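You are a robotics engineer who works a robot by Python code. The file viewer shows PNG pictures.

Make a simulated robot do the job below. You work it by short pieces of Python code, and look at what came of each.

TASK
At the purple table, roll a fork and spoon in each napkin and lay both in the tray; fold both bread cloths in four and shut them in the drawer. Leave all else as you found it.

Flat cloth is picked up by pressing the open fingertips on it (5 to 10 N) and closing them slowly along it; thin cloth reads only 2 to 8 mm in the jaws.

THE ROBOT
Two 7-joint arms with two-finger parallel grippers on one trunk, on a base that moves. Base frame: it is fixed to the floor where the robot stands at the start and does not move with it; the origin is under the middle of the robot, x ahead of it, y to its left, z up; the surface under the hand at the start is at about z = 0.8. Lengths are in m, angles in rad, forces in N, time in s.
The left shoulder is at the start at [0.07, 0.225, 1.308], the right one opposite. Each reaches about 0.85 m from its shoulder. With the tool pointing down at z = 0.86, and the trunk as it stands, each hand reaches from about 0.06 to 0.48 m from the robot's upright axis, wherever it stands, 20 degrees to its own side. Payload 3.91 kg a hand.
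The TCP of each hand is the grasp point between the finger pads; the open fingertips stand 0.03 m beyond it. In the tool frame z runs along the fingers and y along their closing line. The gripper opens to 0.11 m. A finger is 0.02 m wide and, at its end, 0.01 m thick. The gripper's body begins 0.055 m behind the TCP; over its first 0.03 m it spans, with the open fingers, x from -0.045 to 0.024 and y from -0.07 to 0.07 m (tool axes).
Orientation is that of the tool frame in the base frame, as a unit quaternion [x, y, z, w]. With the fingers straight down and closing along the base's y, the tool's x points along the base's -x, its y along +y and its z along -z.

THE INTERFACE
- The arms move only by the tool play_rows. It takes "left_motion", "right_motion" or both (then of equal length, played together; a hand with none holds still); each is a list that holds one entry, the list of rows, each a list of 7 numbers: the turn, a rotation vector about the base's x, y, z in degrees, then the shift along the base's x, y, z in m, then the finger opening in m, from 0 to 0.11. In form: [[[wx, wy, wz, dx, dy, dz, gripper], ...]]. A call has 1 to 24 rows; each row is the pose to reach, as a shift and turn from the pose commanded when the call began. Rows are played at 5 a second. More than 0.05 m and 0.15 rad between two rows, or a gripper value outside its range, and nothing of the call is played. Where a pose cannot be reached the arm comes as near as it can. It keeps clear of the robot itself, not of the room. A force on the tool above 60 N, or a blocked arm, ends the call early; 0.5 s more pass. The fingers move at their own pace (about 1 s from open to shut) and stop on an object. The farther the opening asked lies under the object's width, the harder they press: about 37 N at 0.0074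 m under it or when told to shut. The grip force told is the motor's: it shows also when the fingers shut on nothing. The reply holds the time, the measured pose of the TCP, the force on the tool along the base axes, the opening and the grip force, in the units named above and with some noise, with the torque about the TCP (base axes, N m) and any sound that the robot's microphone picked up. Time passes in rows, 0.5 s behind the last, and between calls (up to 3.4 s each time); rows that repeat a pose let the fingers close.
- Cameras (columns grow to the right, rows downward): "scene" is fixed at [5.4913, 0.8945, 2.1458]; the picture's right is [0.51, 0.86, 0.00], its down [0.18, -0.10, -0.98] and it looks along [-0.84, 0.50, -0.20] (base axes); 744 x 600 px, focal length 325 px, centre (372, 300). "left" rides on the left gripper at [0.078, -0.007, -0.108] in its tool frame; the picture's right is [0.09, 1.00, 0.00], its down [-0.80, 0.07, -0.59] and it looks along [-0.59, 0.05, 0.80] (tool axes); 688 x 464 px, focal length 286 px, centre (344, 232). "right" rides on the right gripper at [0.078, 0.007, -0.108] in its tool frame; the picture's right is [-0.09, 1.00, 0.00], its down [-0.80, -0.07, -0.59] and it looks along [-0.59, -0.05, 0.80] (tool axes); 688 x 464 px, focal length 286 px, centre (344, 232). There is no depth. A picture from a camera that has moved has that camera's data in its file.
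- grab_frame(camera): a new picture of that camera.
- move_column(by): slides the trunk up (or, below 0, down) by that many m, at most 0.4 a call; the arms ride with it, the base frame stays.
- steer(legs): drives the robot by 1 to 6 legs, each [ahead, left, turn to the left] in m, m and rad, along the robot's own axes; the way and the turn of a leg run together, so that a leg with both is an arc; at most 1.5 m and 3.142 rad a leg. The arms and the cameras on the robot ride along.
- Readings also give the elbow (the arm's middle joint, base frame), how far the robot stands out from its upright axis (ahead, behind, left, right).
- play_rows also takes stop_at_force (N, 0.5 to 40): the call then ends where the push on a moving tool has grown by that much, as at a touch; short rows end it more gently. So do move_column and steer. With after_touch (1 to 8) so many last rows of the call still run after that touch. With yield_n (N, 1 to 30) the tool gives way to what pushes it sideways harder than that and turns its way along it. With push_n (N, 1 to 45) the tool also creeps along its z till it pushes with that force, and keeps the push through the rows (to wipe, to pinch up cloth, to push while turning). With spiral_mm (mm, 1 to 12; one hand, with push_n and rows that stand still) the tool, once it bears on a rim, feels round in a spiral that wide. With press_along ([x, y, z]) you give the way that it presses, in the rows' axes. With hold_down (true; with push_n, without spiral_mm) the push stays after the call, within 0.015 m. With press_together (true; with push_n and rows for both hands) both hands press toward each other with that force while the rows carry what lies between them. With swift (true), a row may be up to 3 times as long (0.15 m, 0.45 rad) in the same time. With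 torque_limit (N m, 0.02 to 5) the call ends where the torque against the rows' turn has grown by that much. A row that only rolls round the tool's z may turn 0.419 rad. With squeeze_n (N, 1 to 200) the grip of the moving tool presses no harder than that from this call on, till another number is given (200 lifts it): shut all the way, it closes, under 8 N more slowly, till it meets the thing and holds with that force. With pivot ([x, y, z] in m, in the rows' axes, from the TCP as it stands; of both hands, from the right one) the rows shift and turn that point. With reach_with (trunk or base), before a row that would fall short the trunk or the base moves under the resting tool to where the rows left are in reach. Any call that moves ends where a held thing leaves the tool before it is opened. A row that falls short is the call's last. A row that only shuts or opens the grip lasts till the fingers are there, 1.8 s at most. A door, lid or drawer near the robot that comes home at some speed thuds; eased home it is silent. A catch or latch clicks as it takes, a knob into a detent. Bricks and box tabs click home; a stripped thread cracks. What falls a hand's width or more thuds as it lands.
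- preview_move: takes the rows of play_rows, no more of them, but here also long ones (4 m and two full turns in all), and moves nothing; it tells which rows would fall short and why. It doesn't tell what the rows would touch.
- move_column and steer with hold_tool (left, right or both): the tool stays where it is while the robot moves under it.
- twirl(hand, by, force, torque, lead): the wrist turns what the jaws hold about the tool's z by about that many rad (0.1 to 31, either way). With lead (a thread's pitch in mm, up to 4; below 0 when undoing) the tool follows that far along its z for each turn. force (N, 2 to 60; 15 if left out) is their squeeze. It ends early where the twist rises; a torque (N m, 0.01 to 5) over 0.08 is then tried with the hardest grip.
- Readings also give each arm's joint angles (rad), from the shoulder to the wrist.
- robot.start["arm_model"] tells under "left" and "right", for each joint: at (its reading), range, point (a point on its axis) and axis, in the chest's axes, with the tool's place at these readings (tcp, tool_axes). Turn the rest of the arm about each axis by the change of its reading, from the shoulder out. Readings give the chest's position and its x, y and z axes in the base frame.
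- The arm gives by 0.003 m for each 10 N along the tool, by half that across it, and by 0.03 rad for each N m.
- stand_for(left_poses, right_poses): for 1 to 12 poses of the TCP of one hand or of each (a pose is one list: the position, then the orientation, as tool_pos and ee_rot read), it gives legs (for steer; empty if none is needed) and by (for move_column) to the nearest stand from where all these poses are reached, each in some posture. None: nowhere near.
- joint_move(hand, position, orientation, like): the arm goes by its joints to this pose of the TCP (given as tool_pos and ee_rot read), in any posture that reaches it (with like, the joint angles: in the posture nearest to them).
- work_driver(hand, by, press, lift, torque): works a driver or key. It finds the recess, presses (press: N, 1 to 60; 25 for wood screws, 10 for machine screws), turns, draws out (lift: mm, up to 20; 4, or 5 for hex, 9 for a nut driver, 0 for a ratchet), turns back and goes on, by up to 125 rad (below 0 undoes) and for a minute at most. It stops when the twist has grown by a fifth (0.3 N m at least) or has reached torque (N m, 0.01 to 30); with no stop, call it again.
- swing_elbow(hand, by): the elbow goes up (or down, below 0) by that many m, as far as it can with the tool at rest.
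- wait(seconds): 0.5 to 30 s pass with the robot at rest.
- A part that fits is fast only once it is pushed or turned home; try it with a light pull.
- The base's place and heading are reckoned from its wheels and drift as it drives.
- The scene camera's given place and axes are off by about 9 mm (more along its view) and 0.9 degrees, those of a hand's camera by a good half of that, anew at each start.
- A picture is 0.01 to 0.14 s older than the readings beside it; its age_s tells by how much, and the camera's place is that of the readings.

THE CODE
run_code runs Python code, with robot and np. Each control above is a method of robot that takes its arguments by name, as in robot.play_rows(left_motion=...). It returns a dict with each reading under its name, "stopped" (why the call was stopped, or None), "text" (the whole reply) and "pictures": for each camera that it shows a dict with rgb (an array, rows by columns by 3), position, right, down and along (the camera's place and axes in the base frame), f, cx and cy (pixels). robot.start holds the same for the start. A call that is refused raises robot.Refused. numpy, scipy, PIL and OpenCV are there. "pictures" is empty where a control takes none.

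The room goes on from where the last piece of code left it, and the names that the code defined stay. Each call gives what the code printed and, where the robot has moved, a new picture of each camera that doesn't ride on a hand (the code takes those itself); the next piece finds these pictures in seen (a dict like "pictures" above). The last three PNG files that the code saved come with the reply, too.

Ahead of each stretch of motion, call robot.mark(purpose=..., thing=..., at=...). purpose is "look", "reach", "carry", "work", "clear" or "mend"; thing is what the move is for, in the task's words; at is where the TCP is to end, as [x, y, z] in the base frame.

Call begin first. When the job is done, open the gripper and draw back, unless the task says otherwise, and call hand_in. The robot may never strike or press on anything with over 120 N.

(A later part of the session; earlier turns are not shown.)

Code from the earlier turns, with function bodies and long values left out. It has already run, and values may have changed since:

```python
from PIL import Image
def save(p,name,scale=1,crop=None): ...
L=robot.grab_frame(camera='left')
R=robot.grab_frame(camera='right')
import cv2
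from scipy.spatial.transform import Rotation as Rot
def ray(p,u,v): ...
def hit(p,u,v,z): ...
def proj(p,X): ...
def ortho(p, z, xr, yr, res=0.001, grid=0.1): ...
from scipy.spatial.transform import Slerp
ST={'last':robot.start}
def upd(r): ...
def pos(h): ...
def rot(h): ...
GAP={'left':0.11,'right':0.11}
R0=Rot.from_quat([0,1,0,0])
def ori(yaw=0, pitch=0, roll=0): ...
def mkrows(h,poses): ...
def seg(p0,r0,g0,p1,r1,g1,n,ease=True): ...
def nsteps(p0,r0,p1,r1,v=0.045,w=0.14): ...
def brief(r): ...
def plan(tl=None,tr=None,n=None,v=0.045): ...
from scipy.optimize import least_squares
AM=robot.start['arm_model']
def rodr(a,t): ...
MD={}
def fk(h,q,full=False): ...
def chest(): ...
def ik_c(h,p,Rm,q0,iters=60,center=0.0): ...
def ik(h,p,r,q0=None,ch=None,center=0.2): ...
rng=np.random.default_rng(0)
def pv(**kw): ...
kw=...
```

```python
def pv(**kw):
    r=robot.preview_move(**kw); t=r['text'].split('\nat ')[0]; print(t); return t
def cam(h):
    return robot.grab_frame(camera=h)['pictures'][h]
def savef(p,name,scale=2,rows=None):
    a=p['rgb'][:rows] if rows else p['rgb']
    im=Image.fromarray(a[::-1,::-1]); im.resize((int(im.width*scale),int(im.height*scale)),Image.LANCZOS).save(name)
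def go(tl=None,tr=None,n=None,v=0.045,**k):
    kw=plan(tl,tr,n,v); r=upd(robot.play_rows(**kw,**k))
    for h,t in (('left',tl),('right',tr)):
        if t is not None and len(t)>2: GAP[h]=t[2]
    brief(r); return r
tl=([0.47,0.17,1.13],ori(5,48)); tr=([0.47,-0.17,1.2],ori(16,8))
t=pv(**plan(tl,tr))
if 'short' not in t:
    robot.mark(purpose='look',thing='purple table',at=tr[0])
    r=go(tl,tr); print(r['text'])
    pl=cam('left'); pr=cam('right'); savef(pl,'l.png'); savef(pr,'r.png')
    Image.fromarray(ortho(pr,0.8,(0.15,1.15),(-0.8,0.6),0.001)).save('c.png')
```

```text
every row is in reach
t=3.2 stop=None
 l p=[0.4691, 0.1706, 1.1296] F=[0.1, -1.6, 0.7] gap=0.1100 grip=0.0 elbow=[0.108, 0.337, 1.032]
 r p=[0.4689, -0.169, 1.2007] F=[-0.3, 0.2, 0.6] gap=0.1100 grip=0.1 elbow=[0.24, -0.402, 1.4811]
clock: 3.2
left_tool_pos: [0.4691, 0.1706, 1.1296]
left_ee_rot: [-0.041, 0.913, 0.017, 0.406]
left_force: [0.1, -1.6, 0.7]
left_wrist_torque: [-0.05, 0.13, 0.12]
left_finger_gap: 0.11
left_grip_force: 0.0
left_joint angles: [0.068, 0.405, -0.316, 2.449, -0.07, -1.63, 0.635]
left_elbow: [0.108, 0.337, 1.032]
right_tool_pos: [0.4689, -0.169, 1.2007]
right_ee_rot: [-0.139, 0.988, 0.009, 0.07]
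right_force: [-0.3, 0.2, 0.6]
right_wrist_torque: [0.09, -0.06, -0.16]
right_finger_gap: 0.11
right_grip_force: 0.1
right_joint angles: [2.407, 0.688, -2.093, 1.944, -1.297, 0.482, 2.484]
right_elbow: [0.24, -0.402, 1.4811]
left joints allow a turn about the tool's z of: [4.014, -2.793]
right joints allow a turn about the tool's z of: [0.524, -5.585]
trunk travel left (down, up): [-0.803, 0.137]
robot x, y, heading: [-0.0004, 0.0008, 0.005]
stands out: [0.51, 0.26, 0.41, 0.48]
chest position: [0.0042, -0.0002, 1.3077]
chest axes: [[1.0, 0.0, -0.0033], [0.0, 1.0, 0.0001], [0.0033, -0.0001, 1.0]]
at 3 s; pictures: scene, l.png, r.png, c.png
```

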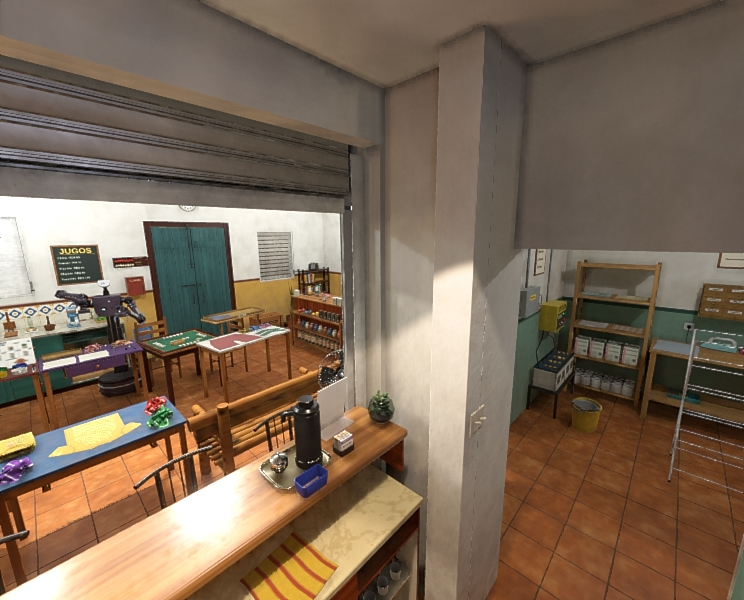

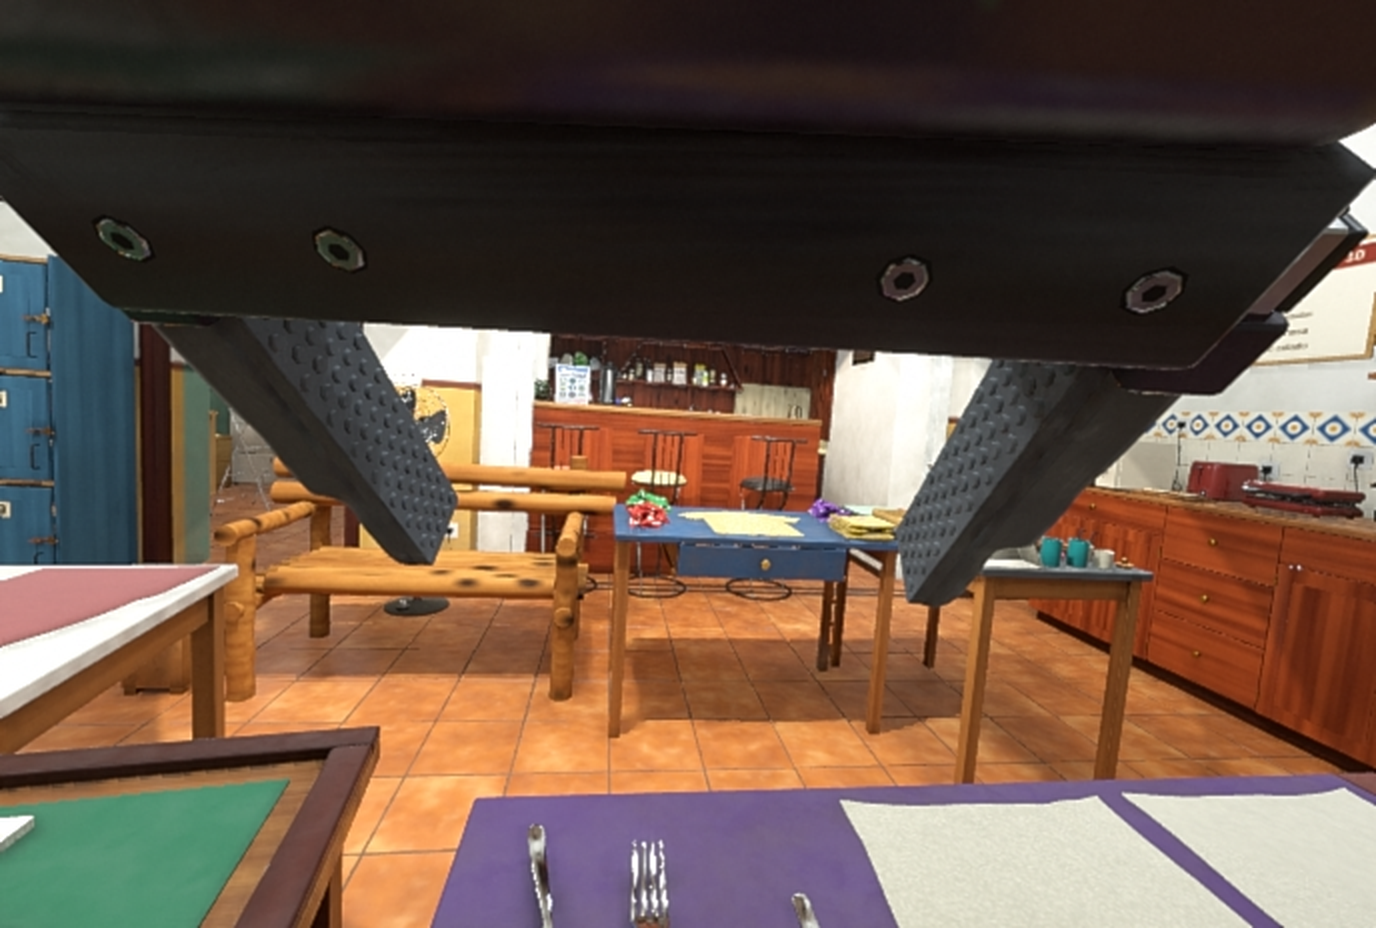

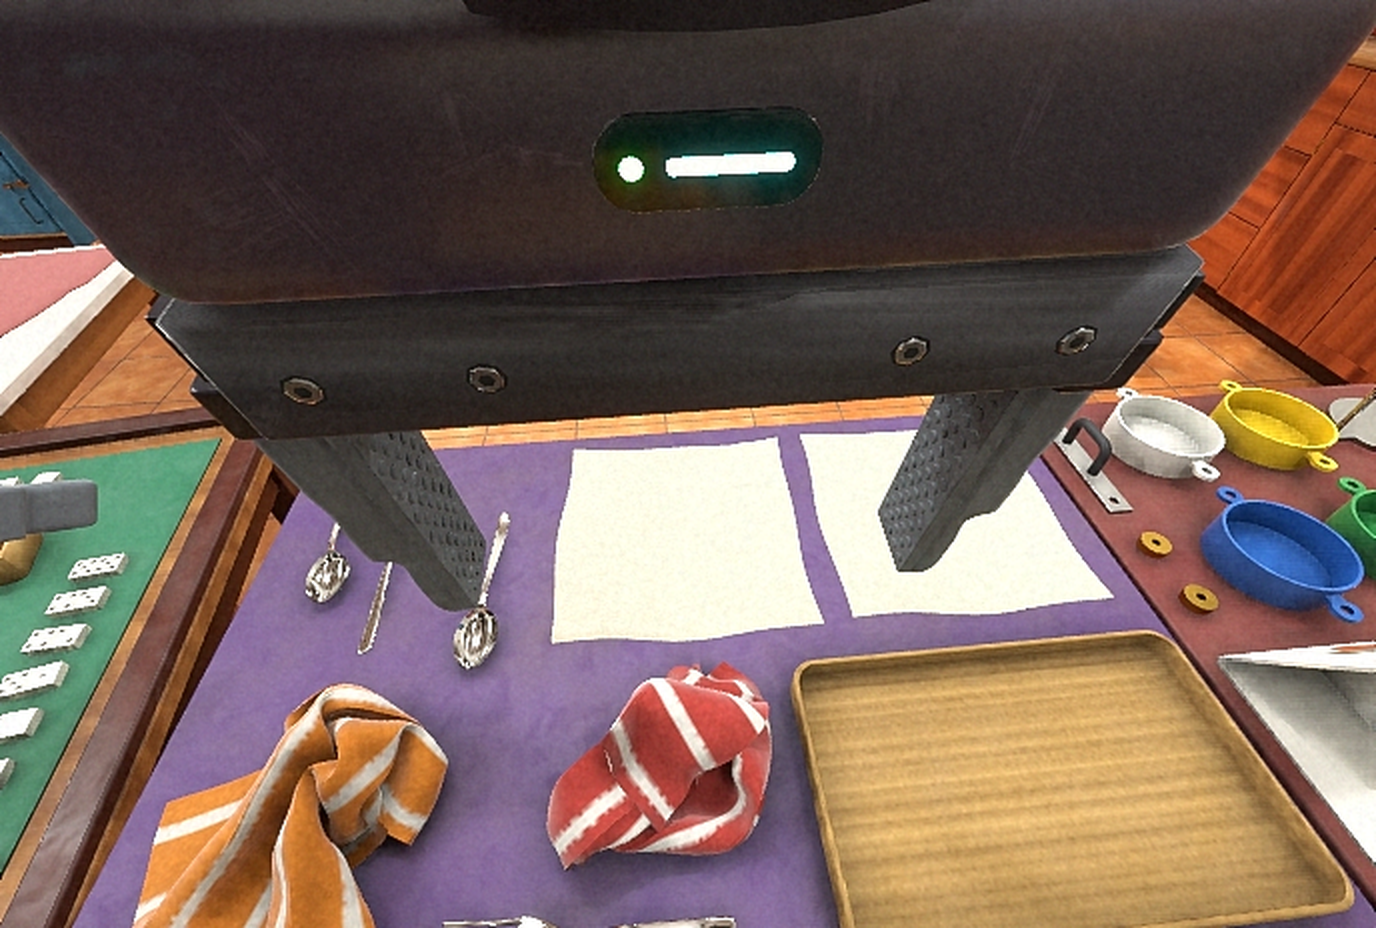

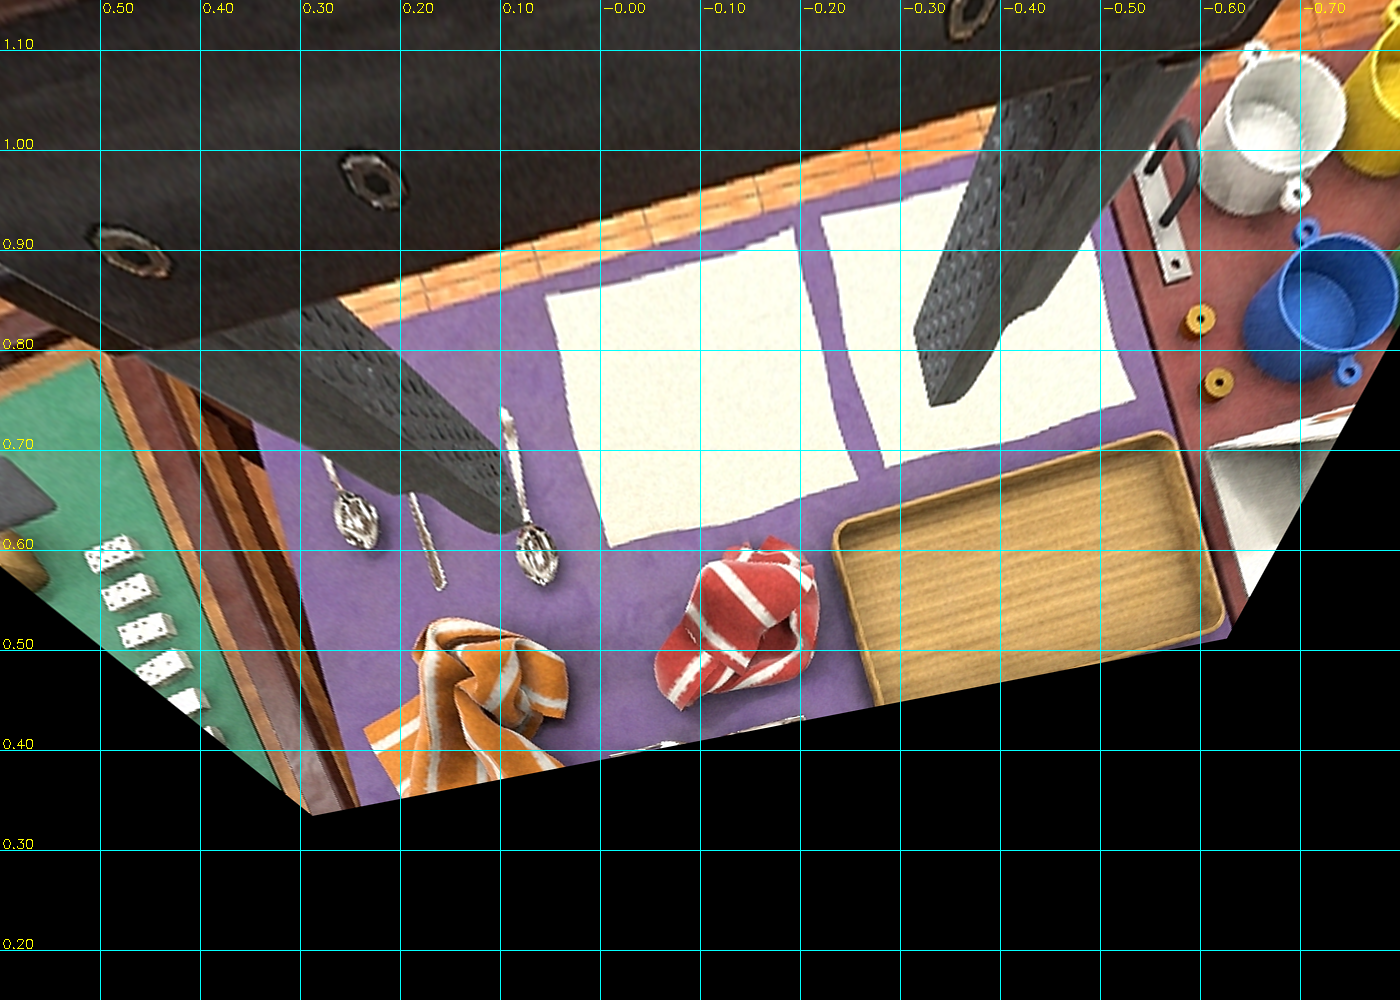

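```python
pl0=L['pictures']['left']; pr0=R['pictures']['right']; pl1=pl; pr1=pr
def tipview(p,h,name):
    P=pos(h); Rm=rot(h).as_matrix()
    im=Image.fromarray(p['rgb']).crop((170,130,520,300)).resize((1400,680),Image.LANCZOS); a=np.array(im)
    for sy in (-1,1):
        for x,y in ((0.01,0.055),(-0.01,0.055),(0.01,0.065)):
            uv,_=proj(p,P+Rm@np.array([x,sy*y,0.03]))
            cv2.circle(a,(int((uv[0]-170)*4),int((uv[1]-130)*4)),4,(255,0,0),-1)
            print(h,x,sy*y,np.round(uv,1))
    Image.fromarray(a).save(name)
tipview(pl,'left','a.png'); tipview(pr,'right','b.png')
# table edges
for nm,p,pts in (('rear edge L0',pl0,[(1045,211),(700,277),(370,338),(0,412)]),('left edge L0',pl0,[(1045,211),(1018,370),(983,595)]),('rear edge R0',pr0,[(0,348),(350,180),(715,0)]),
   ('front R1',pr1,[(1375-440,927-449),(1375-915,927-418)]),('front L1',pl1,[(1375-477,927-798),(1375-900,927-786),(1375-1335,927-776)]),('left R1',pr1,[(1375-75,927-925),(1375-300,927-495)]),('right R1',pr1,[(1375-1045,927-460),(1375-1375,927-910)])):
    print(nm,[np.round(hit(p,u/2,v/2,0.8)[:2],4).tolist() for u,v in pts])
```

```text
left 0.01 -0.055 [240.4 171.2]
left -0.01 -0.055 [244.9 204.2]
left 0.01 -0.065 [220.9 169.6]
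left 0.01 0.055 [446.8 188. ]
left -0.01 0.055 [436.4 218.6]
left 0.01 0.065 [464.8 189.4]
right 0.01 -0.055 [238.9 187.5]
right -0.01 -0.055 [249.4 218.4]
right 0.01 -0.065 [220.8 188.9]
right 0.01 0.055 [446.5 170.9]
right -0.01 0.055 [442.  204.1]
right 0.01 0.065 [466.2 169.3]
rear edge L0 [[0.2495, 0.2353], [0.2855, 0.1089], [0.3239, -0.0289], [0.3766, -0.2089]]
left edge L0 [[0.2495, 0.2353], [0.3142, 0.2535], [0.46, 0.2965]]
rear edge R0 [[0.4607, -0.4869], [0.4212, -0.3476], [0.3906, -0.2426]]
front R1 [[0.8247, 0.2211], [0.9924, -0.3665]]
front L1 [[0.768, 0.3744], [0.8766, 0.0033], [1.012, -0.4724]]
left R1 [[0.3458, 0.2388], [0.7238, 0.3446]]
right R1 [[0.9409, -0.5143], [0.5228, -0.6317]]
at 3 s; pictures: a.png, b.png
```

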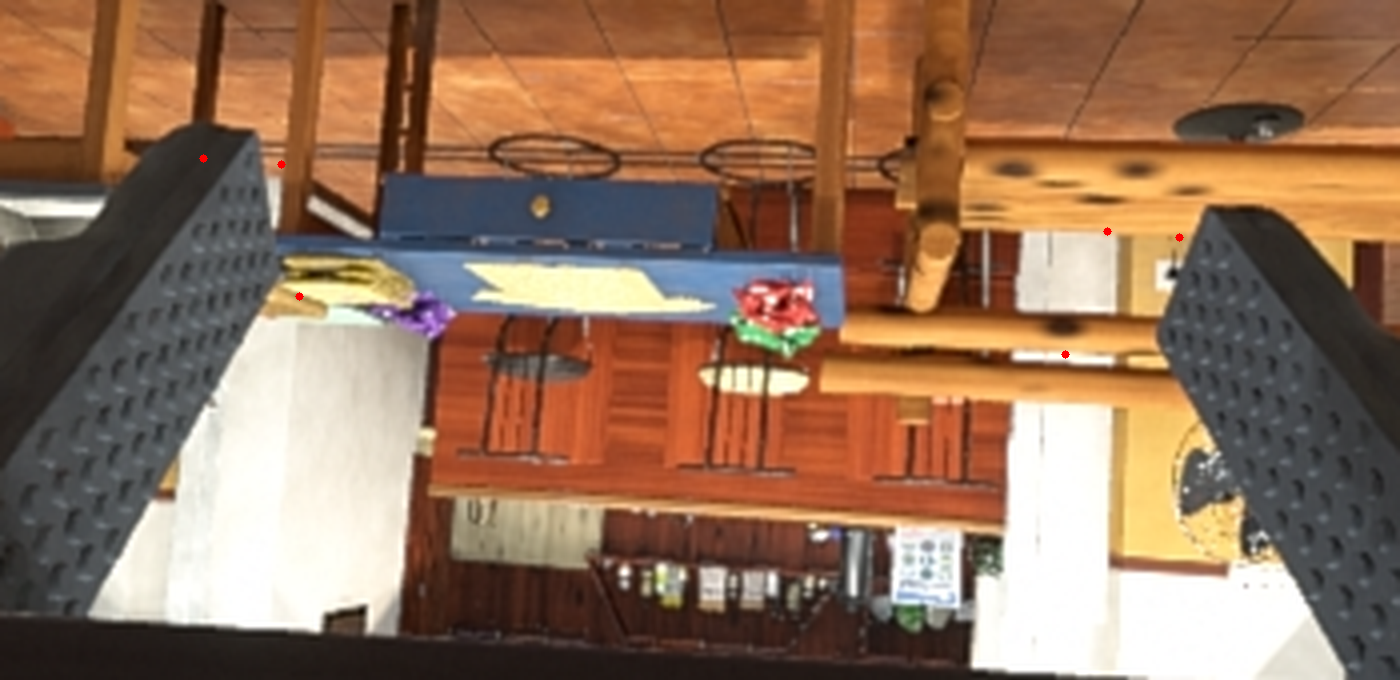

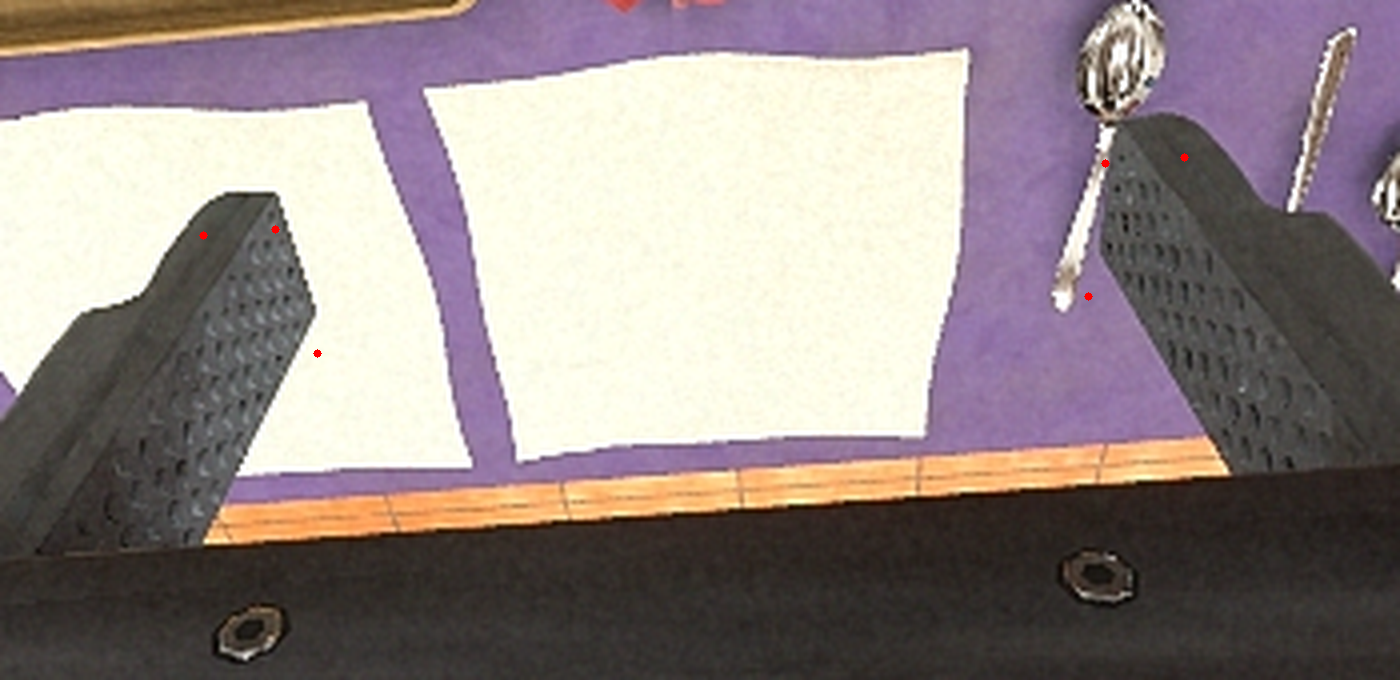

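```python
def zoom(p,box,s,step=10):
    x0,y0,x1,y1=box
    a=cv2.resize(np.ascontiguousarray(p['rgb'][y0:y1,x0:x1]),None,fx=s,fy=s,interpolation=cv2.INTER_CUBIC)
    for u in range((x0//step+1)*step,x1,step):
        c=int((u-x0+0.5)*s); cv2.line(a,(c,0),(c,8),(255,255,0),1); cv2.putText(a,str(u),(c-12,20),0,0.4,(255,255,0),1)
    for v in range((y0//step+1)*step,y1,step):
        c=int((v-y0+0.5)*s); cv2.line(a,(0,c),(8,c),(255,255,0),1); cv2.putText(a,str(v),(10,c+4),0,0.4,(255,255,0),1)
    return a
A=np.hstack([zoom(pl0,(205,150,265,220),10),zoom(pl0,(440,165,500,235),10)])
B=np.hstack([zoom(pr1,(205,165,265,235),10),zoom(pr1,(425,145,485,215),10)])
Image.fromarray(A).save('a.png'); Image.fromarray(B).save('b.png')
```

```text
at 3 s; pictures: a.png, b.png
```

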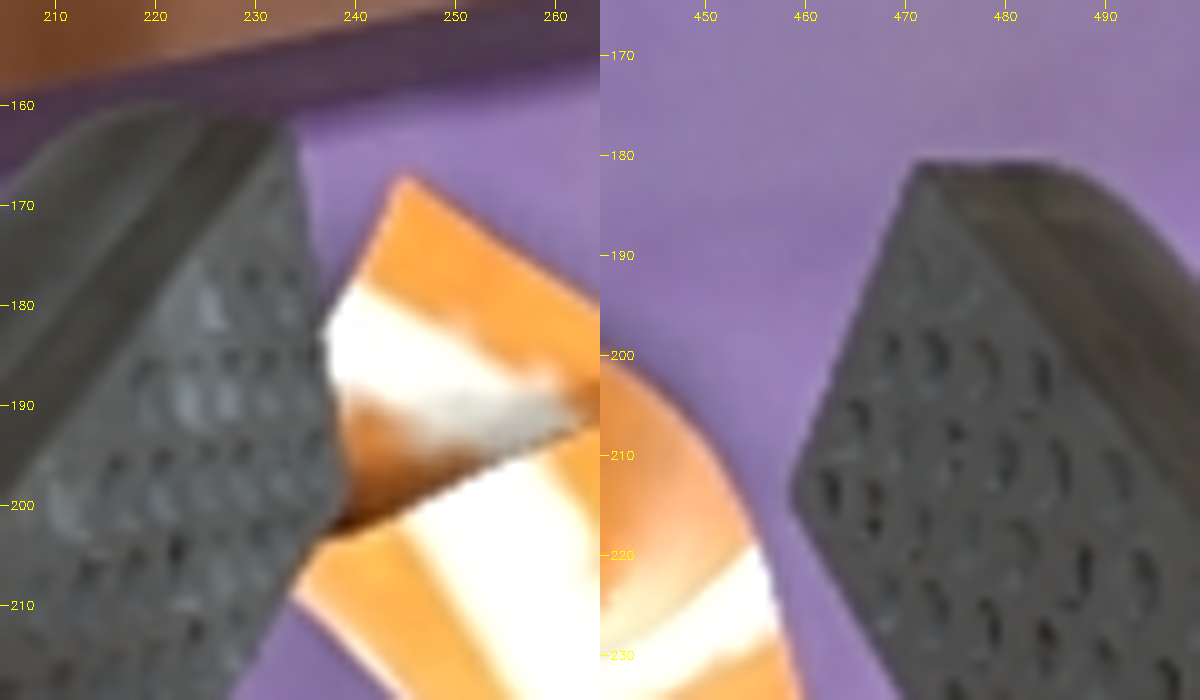

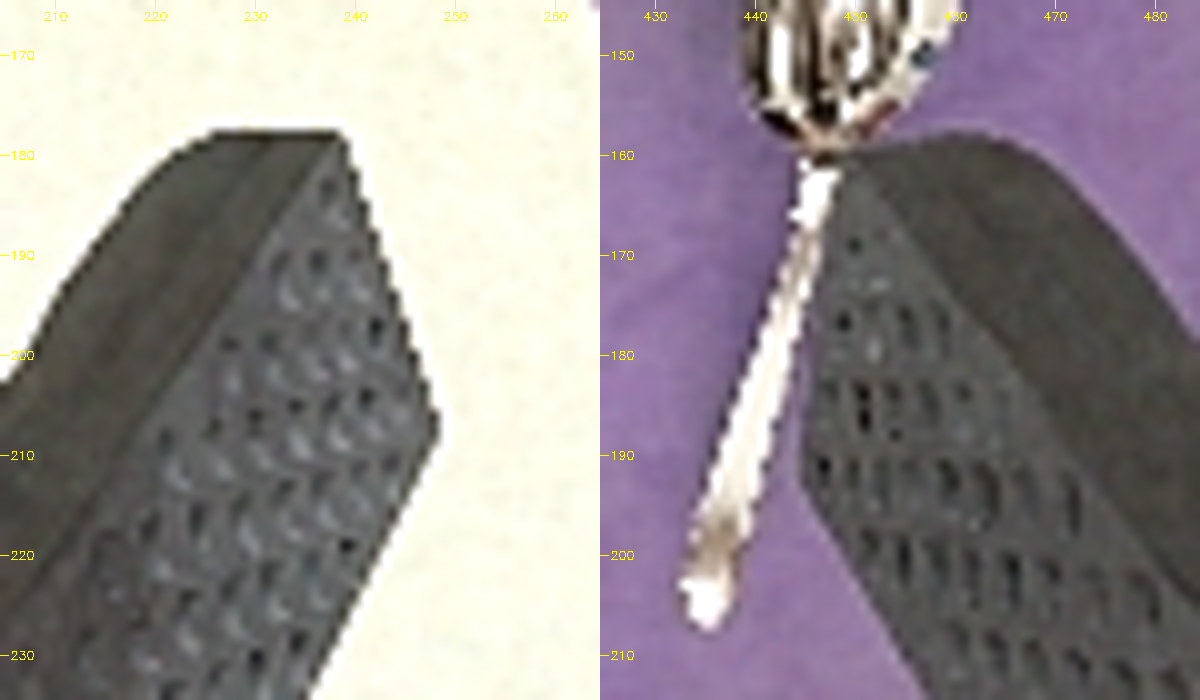

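```python
def camR(p): 
    M=np.array([p['right'],p['down'],p['along']]).T
    U,S,Vt=np.linalg.svd(M); return U@Vt
CAL={'left':np.zeros(6),'right':np.zeros(6)}
def corr(p,d):
    Rc=camR(p); R2=Rc@Rot.from_rotvec(d[3:]).as_matrix(); q=dict(p)
    q['position']=np.array(p['position'])+Rc@d[:3]; q['right'],q['down'],q['along']=R2.T
    q['cx']=p['cx']-0.5; q['cy']=p['cy']-0.5
    return q
def toolcam(p,P,Rm):
    q=dict(p); q['position']=Rm.T@(p['position']-P)
    for k in ('right','down','along'): q[k]=Rm.T@p[k]
    return q
TC={'left':toolcam(pl1,pos('left'),rot('left').as_matrix()),'right':toolcam(pr1,pos('right'),rot('right').as_matrix())}
for h in TC: print({k:np.round(v,4) for k,v in TC[h].items() if k!='rgb'})
tips={'left':[(233.8,161.3),(239.7,199),(471,180.5),(458.3,214)],'right':[(239,177.5),(248.8,208),(448.5,159.7),(444.3,192.5)]}
h2=lambda x,y:(x/2-0.5,y/2-0.5); f2=lambda x,y:((1376-x)/2-0.5,(928-y)/2-0.5)
scr={'left':[h2(222,637),h2(471,649),h2(1035,678),h2(1253,689)],'right':[h2(299,586),h2(464,575),h2(888,547),h2(1073,537)]}
PIC={'l0':('left',pl0),'r0':('right',pr0),'l1':('left',pl1),'r1':('right',pr1)}
edges=[('l0','rear',[h2(1045,211),h2(700,277),h2(370,338),h2(0,412)]),('l0','left',[h2(1045,211),h2(1018,370),h2(983,595)]),('r0','rear',[h2(0,348),h2(350,180),h2(715,0)]),
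 ('r1','front',[f2(440,449),f2(915,418)]),('l1','front',[f2(477,798),f2(900,786),f2(1335,776)]),('l1','left',[f2(477,798),f2(434,926)]),('r1','left',[f2(75,925),f2(300,495)]),('r1','right',[f2(1045,460),f2(1375,910)])]
ties=[('l1',f2(840,800),'r1',f2(573,450),0.001),('l1',f2(1100,797),'r1',f2(778,438),0.001),('l1',f2(1123,794),'r1',f2(800,434),0.001),('l1',f2(800,893),'r1',f2(505,512),0.004),('l0',h2(50,508),'r0',h2(869,168),0.003),('l0',h2(940,552),'r1',f2(168,801),0.003)]
def res(x):
    D={'left':x[:6],'right':x[6:12]}; xs,y1,y2,zs,tx,tz,ty=x[12:19]; ox,oy,yaw,zt,dep,wid=x[19:25]; r=[]
    for h in D:
        c=corr(TC[h],D[h])
        X=np.array([[tx,-ty,tz],[-tx,-ty,tz],[tx,ty,tz],[-tx,ty,tz]]); r+=list((proj(c,X)[0]-tips[h]).ravel()/0.6)
        X=np.array([[xs,-y1,zs],[xs,-y2,zs],[xs,y2,zs],[xs,y1,zs]]); r+=list((proj(c,X)[0]-scr[h]).ravel()/0.6)
        r+=list(D[h]/[0.004,0.004,0.012,0.008,0.008,0.008])
    r+=[(tx-0.01)/0.001,(tz-0.03)/0.001,(ty-0.055)/0.0005,(xs-0.024)/0.003,(zt-0.8)/0.01]
    C={k:corr(p,D[h]) for k,(h,p) in PIC.items()}
    U=np.array([np.cos(yaw),np.sin(yaw)]); W=np.array([-U[1],U[0]])
    for k,e,pts in edges:
        for u,v in pts:
            q=hit(C[k],u,v,zt)[:2]-[ox,oy]
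            r.append({'rear':q@U,'front':q@U-dep,'left':q@W-wid/2,'right':q@W+wid/2}[e]/0.002)
    for k1,a,k2,b,dz in ties: r+=list((hit(C[k1],*a,zt+dz)-hit(C[k2],*b,zt+dz))[:2]/0.002)
    return np.array(r)
x0=np.r_[np.zeros(12),0.024,0.055,0.03,-0.06,0.01,0.03,0.055,0.37,-0.2,0.27,0.8,0.55,0.9]
s=least_squares(res,x0); print(np.round(s.x,4),s.cost); print(np.round(s.fun,1))
print(np.round(np.sqrt(np.diag(np.linalg.inv(s.jac.T@s.jac))),4))
```

```text
{'position': array([ 0.0778, -0.0068, -0.1086]), 'right': array([8.850e-02, 9.961e-01, 4.000e-04]), 'down': array([-0.8004,  0.0713, -0.5952]), 'along': array([-0.5929,  0.0523,  0.8036]), 'f': np.float64(286.1), 'cx': np.float64(344.0), 'cy': np.float64(232.0), 'age_s': np.float64(0.021)}
{'position': array([ 0.0768,  0.0077, -0.108 ]), 'right': array([-8.750e-02,  9.962e-01,  8.000e-04]), 'down': array([-0.8018, -0.07  , -0.5935]), 'along': array([-0.5913, -0.0525,  0.8048]), 'f': np.float64(286.1), 'cx': np.float64(344.0), 'cy': np.float64(232.0), 'age_s': np.float64(0.022)}
[-4.300e-03 -1.000e-04  1.770e-02 -7.300e-03 -2.600e-03  2.800e-03
 -1.300e-03  6.200e-03 -6.000e-04  4.000e-04  2.800e-03  2.700e-03
  2.310e-02  4.600e-02  2.520e-02 -6.450e-02  9.700e-03  2.930e-02
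  5.570e-02  3.838e-01 -2.084e-01  2.772e-01  7.984e-01  5.553e-01
  8.993e-01] 14.281086397649851
[ 0.3  0.9 -0.2 -0.7  0.1  0.2 -0.7  0.9 -0.5 -0.6  0.3  0.1  0.6 -0.
 -0.3  0.  -1.1 -0.   1.5 -0.9 -0.3  0.3 -0.5 -0.7  0.3 -0.3  0.1 -0.4
 -0.4 -0.  -0.1  0.1  0.6  0.4  0.3  0.9 -0.5 -0.6 -0.3  1.6 -0.   0.
  0.4  0.3 -0.3 -0.7  1.3 -0.3 -0.2 -0.2 -0.4 -1.  -0.6  0.2  0.1  0.8
  0.8  0.9  0.6  0.1 -0.9  0.2  0.8 -0.2  0.4  0.  -0.5 -1.  -0.3  0.3
  1.4 -0.3  0.1 -0.4 -0.8  0.1 -0.1 -0.  -1.1 -0.8 -0.2 -0. ]
[0.0003 0.0006 0.0011 0.0033 0.0016 0.001  0.0002 0.0007 0.0012 0.0027
 0.0014 0.0013 0.0008 0.0008 0.0004 0.0011 0.0001 0.0009 0.0004 0.001
 0.0011 0.0019 0.0017 0.0025 0.0028]
at 3 s; pictures: none, as the robot has not moved
```

```python
CAL={'left':s.x[:6].copy(),'right':s.x[6:12].copy()}
TB={'o':s.x[19:21].copy(),'yaw':s.x[21],'z':0.799}
LOG=[]
def cam(h):
    p=robot.grab_frame(camera=h)['pictures'][h]; q=corr(p,CAL[h]); q['raw']=p; q['hand']=h; LOG.append(q); return q
def T2B(X,Y,z=0.0):
    c,s_=np.cos(TB['yaw']),np.sin(TB['yaw']); X=np.asarray(X,float); Y=np.asarray(Y,float)
    return np.stack([TB['o'][0]+c*X-s_*Y,TB['o'][1]+s_*X+c*Y,TB['z']+z+0*X],-1)
def B2T(p):
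    c,s_=np.cos(TB['yaw']),np.sin(TB['yaw']); p=np.asarray(p,float); dx=p[...,0]-TB['o'][0]; dy=p[...,1]-TB['o'][1]
    return np.stack([c*dx+s_*dy,-s_*dx+c*dy,p[...,2]-TB['z']],-1)
def oriT(yaw=0,pitch=0,roll=0): return ori(yaw+np.degrees(TB['yaw']),pitch,roll)
def orthoT(p,xr=(-0.05,0.62),yr=(-0.5,0.5),z=0.0,res=0.00075,grid=0.05,name=None,gamma=None):
    xs=np.arange(xr[1],xr[0],-res); ys=np.arange(yr[1],yr[0],-res)
    XX,YY=np.meshgrid(xs,ys,indexing='ij'); uv,a=proj(p,T2B(XX,YY,z)); uv[a<=0.01]=-10
    src=p['rgb']
    if gamma: src=(255*(src/255.)**gamma).astype(np.uint8)
    im=cv2.remap(np.ascontiguousarray(src),uv[...,0].astype(np.float32),uv[...,1].astype(np.float32),cv2.INTER_CUBIC)
    if grid:
        ov=im.copy()
        gx=np.arange(np.ceil(xr[0]/grid)*grid,xr[1],grid); gy=np.arange(np.ceil(yr[0]/grid)*grid,yr[1],grid)
        for x in gx: r=int(round((xr[1]-x)/res)); cv2.line(ov,(0,r),(im.shape[1],r),(0,200,255),1)
        for y in gy: c=int(round((yr[1]-y)/res)); cv2.line(ov,(c,0),(c,im.shape[0]),(0,200,255),1)
        im=cv2.addWeighted(im,0.55,ov,0.45,0)
        for x in gx: cv2.putText(im,'%.2f'%x,(2,int(round((xr[1]-x)/res))-2),0,0.45,(0,255,0),1)
        for y in gy: cv2.putText(im,'%.2f'%y,(int(round((yr[1]-y)/res))+2,12),0,0.45,(0,255,0),1)
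    if name: Image.fromarray(im).save(name)
    return im
pr=cam('right'); pl=cam('left')
orthoT(pr,name='a.png'); _=orthoT(pl,name='b.png')
_=orthoT(corr(pr0,CAL['right']),name='c.png')
```

```text
at 3 s; pictures: a.png, b.png, c.png
```

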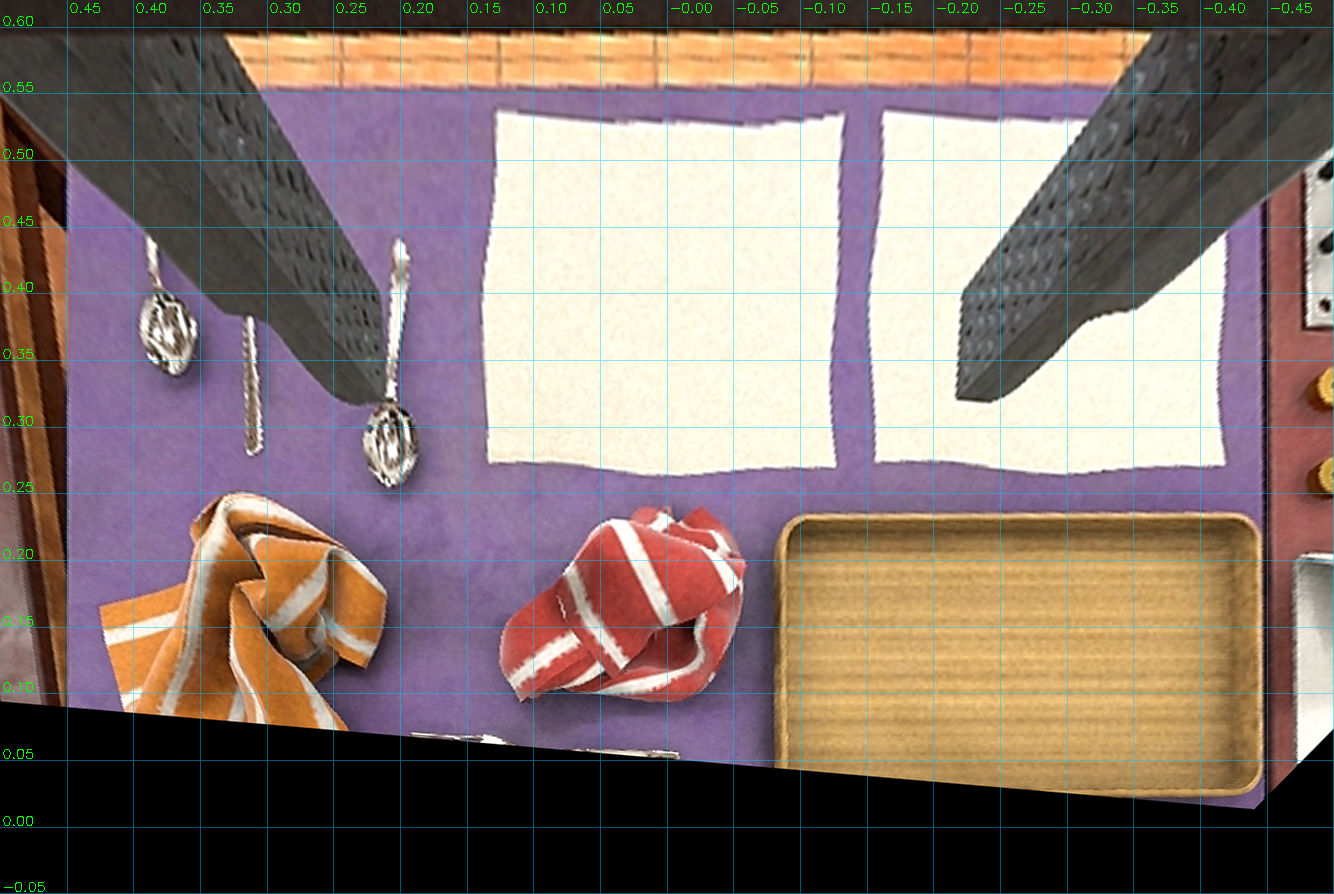

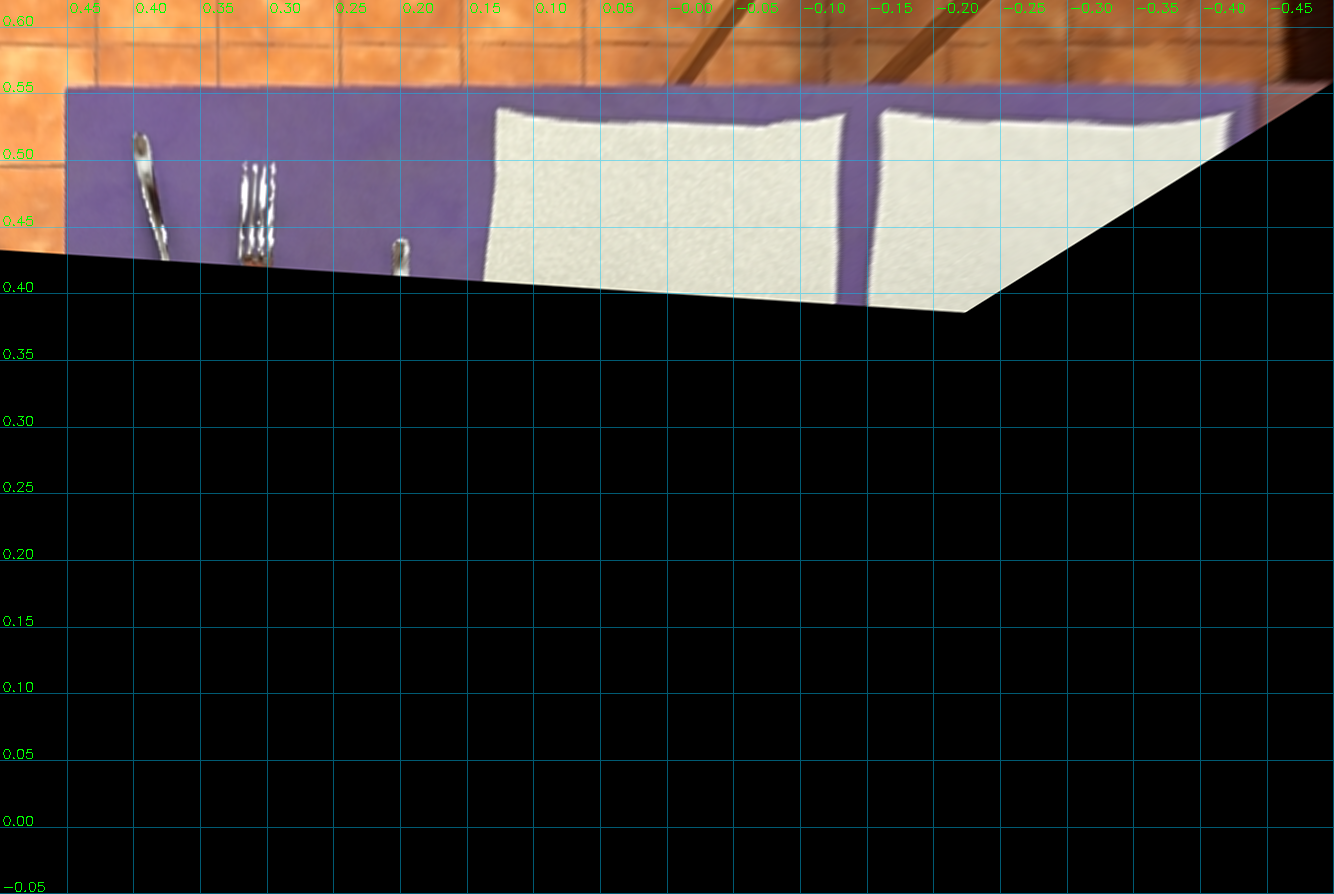

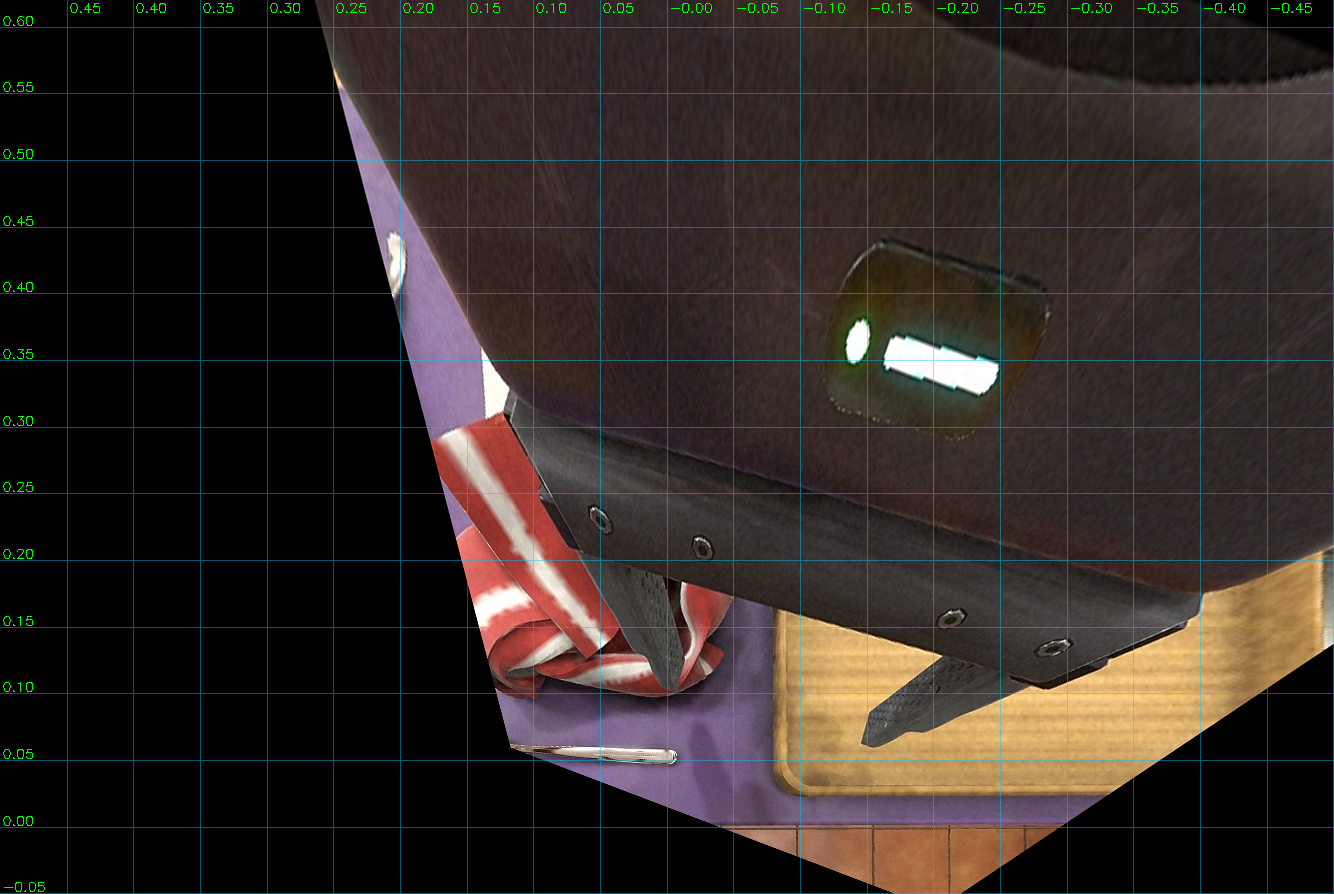

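```python
def base(): return np.array(ST['last']['robot x, y, heading'],float)
def baseT():
    b=base(); q=B2T([b[0],b[1],0]); return np.array([q[0],q[1],b[2]-TB['yaw']])
def leg_to(cur,tgt):
    th=tgt[2]-cur[2]; d=np.array(tgt[:2])-cur[:2]; a=cur[2]+th/2
    k=1 if abs(th)<1e-6 else (th/2)/np.sin(th/2)
    return [float(k*(np.cos(a)*d[0]+np.sin(a)*d[1])),float(k*(-np.sin(a)*d[0]+np.cos(a)*d[1])),float(th)]
def driveT(wps,**k):
    cur=baseT(); legs=[]
    for w in wps:
        w=np.array([w[0],w[1],np.radians(w[2])]); w[2]=cur[2]+(w[2]-cur[2]+np.pi)%(2*np.pi)-np.pi
        legs.append(leg_to(cur,w)); cur=w
    print('legs',np.round(legs,3).tolist())
    r=upd(robot.steer(legs=legs,**k)); brief(r); b=baseT(); print('baseT',np.round(b[:2],3),round(np.degrees(b[2]),1)); return r
def L3(a): return [float(x) for x in a]
print(baseT())
# check reach offline
c0=T2B(-0.2,0.05); ch=(np.array([c0[0],c0[1],1.19]),Rot.from_euler('z',TB['yaw']).as_matrix())
for h,X,Y,yw in (('left',0.415,0.379,8),('left',0.415,0.379,-172),('left',0.385,0.311,0),('left',0.338,0,-90),('left',0.338,0,90),('right',0.335,0.205,0),('right',0.335,0.205,178),('right',0.058,0.1,90),('right',0.338,-0.287,90),('right',0.338,-0.287,-90)):
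    q,e,w=ik(h,T2B(X,Y,0.03),oriT(yw),ch=ch); print(h,X,Y,yw,np.round(q,2),round(e,4),round(w,3))
```

```text
[-0.31233036  0.30631676 -0.27215153]
left 0.415 0.379 8 [ 0.66  0.12  0.14  1.1   0.02 -1.77 -0.06] 0.0 0.0
left 0.415 0.379 -172 [ 0.77  0.13  0.36  0.92 -0.96 -1.77 -2.4 ] 0.0001 0.0
left 0.385 0.311 0 [ 0.52  0.04  0.03  1.32  0.08 -1.85 -0.13] 0.0 0.0
left 0.338 0 -90 [ 0.55 -0.31 -0.38  1.16 -0.21 -1.8  -0.88] 0.0001 0.0
left 0.338 0 90 [ 0.6  -0.29 -0.59  1.12  0.56 -1.8   1.66] 0.0 0.0
right 0.335 0.205 0 [ 1.23 -0.37 -1.14  0.47 -1.42 -0.62  2.27] 0.0222 0.068
right 0.335 0.205 178 [ 1.23 -0.37 -1.14  0.47 -1.42 -0.62 -0.84] 0.0221 0.068
right 0.058 0.1 90 [ 1.6  -0.03 -1.93  1.98 -1.22 -0.11  1.98] 0.0 0.0
right 0.338 -0.287 90 [ 1.53  0.83 -1.85  1.29 -1.27  0.06  0.47] 0.0 0.0
right 0.338 -0.287 -90 [ 0.99  0.6  -0.76  0.74 -1.44 -0.6   2.97] 0.0706 0.079
at 3 s; pictures: none, as the robot has not moved
```

```python
c=corr(pl0,CAL['left'])
for nm,(x,y) in (('leg rear left',(742,100)),('leg rear left b',(766,96)),('domino leg',(828,62)),('domino leg b',(832,92)),('leg rear right?',(268,212)),('b',(280,232))):
    print(nm,np.round(B2T(hit(c,*h2(x,y),0.0)),3))
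for z in (0.1,0.2,0.3): print([np.round(hit(c,*h2(x,y),z),3).tolist() for x,y in ((665,66),(540,53),(470,0),(775,0))])
for st in ((-0.21,0.2,0),(-0.21,0.15,8),(-0.2,0.13,10)):
  c0=T2B(*st[:2]); ch=(np.array([c0[0],c0[1],1.19]),Rot.from_euler('z',TB['yaw']+np.radians(st[2])).as_matrix())
  for h,X,Y,yw in (('left',0.415,0.379,8),('right',0.335,0.205,0)):
    q,e,w=ik(h,T2B(X,Y,0.03),oriT(yw),ch=ch); print(st,h,X,Y,yw,np.round(q,2),round(e,4),round(w,3))
```

```text
leg rear left [ 0.017  0.401 -0.799]
leg rear left b [ 0.019  0.437 -0.799]
domino leg [-0.005  0.53  -0.799]
domino leg b [ 0.033  0.534 -0.799]
leg rear right? [ 0.023 -0.395 -0.799]
b [ 0.055 -0.395 -0.799]
[[0.255, 0.067, 0.1], [0.255, -0.096, 0.1], [0.208, -0.178, 0.1], [0.176, 0.199, 0.1]]
[[0.251, 0.07, 0.2], [0.251, -0.075, 0.2], [0.21, -0.149, 0.2], [0.181, 0.188, 0.2]]
[[0.248, 0.073, 0.3], [0.248, -0.054, 0.3], [0.211, -0.119, 0.3], [0.186, 0.176, 0.3]]
(-0.21, 0.2, 0) left 0.415 0.379 8 [ 0.67 -0.05 -0.08  1.09  0.05 -1.77  0.18] 0.0 0.0
(-0.21, 0.2, 0) right 0.335 0.205 0 [ 1.41  0.02 -1.65  0.92 -1.41 -0.08  2.47] 0.0001 0.0
(-0.21, 0.15, 8) left 0.415 0.379 8 [ 0.8  -0.1  -0.09  0.87 -0.07 -1.69  0.2 ] 0.0 0.0
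(-0.21, 0.15, 8) right 0.335 0.205 0 [ 1.4   0.1  -1.63  0.99 -1.42 -0.1   2.59] 0.0001 0.0
(-0.2, 0.13, 10) left 0.415 0.379 8 [ 0.79 -0.1  -0.09  0.89 -0.07 -1.69  0.17] 0.0 0.0
(-0.2, 0.13, 10) right 0.335 0.205 0 [ 1.4   0.11 -1.63  1.03 -1.42 -0.11  2.66] 0.0001 0.0
at 3 s; pictures: none, as the robot has not moved
```

```python
robot.mark(purpose='reach',thing='spoons',at=L3(T2B(0.335,0.205,0.03)))
r=driveT([(-0.21,0.15,8)])
r=upd(robot.move_column(by=-0.11)); brief(r); print(r['chest position'],r['stands out'])
pr=cam('right'); pl=cam('left')
orthoT(pr,name='a.png'); _=orthoT(pl,name='b.png')
```

```text
legs [[0.113, -0.15, 0.412]]
t=5.5 stop=None
 l p=[0.5008, 0.2234, 1.1297] F=[-0.4, -0.4, -1.2] gap=0.1100 grip=0.1 elbow=[0.103, 0.234, 1.031]
 r p=[0.6357, -0.0887, 1.2003] F=[0.0, 2.2, -0.2] gap=0.1100 grip=0.0 elbow=[0.517, -0.393, 1.481]
baseT [-0.213  0.156] 7.4
t=7.4 stop=None
 l p=[0.4996, 0.2234, 1.0207] F=[1.9, 0.3, -1.2] gap=0.1100 grip=0.0 elbow=[0.103, 0.233, 0.921]
 r p=[0.6348, -0.0886, 1.091] F=[0.7, 0.8, 0.6] gap=0.1100 grip=0.0 elbow=[0.517, -0.393, 1.372]
[0.1407, -0.1174, 1.1975] [0.51, 0.26, 0.41, 0.48]
at 7 s; pictures: scene, a.png, b.png
```

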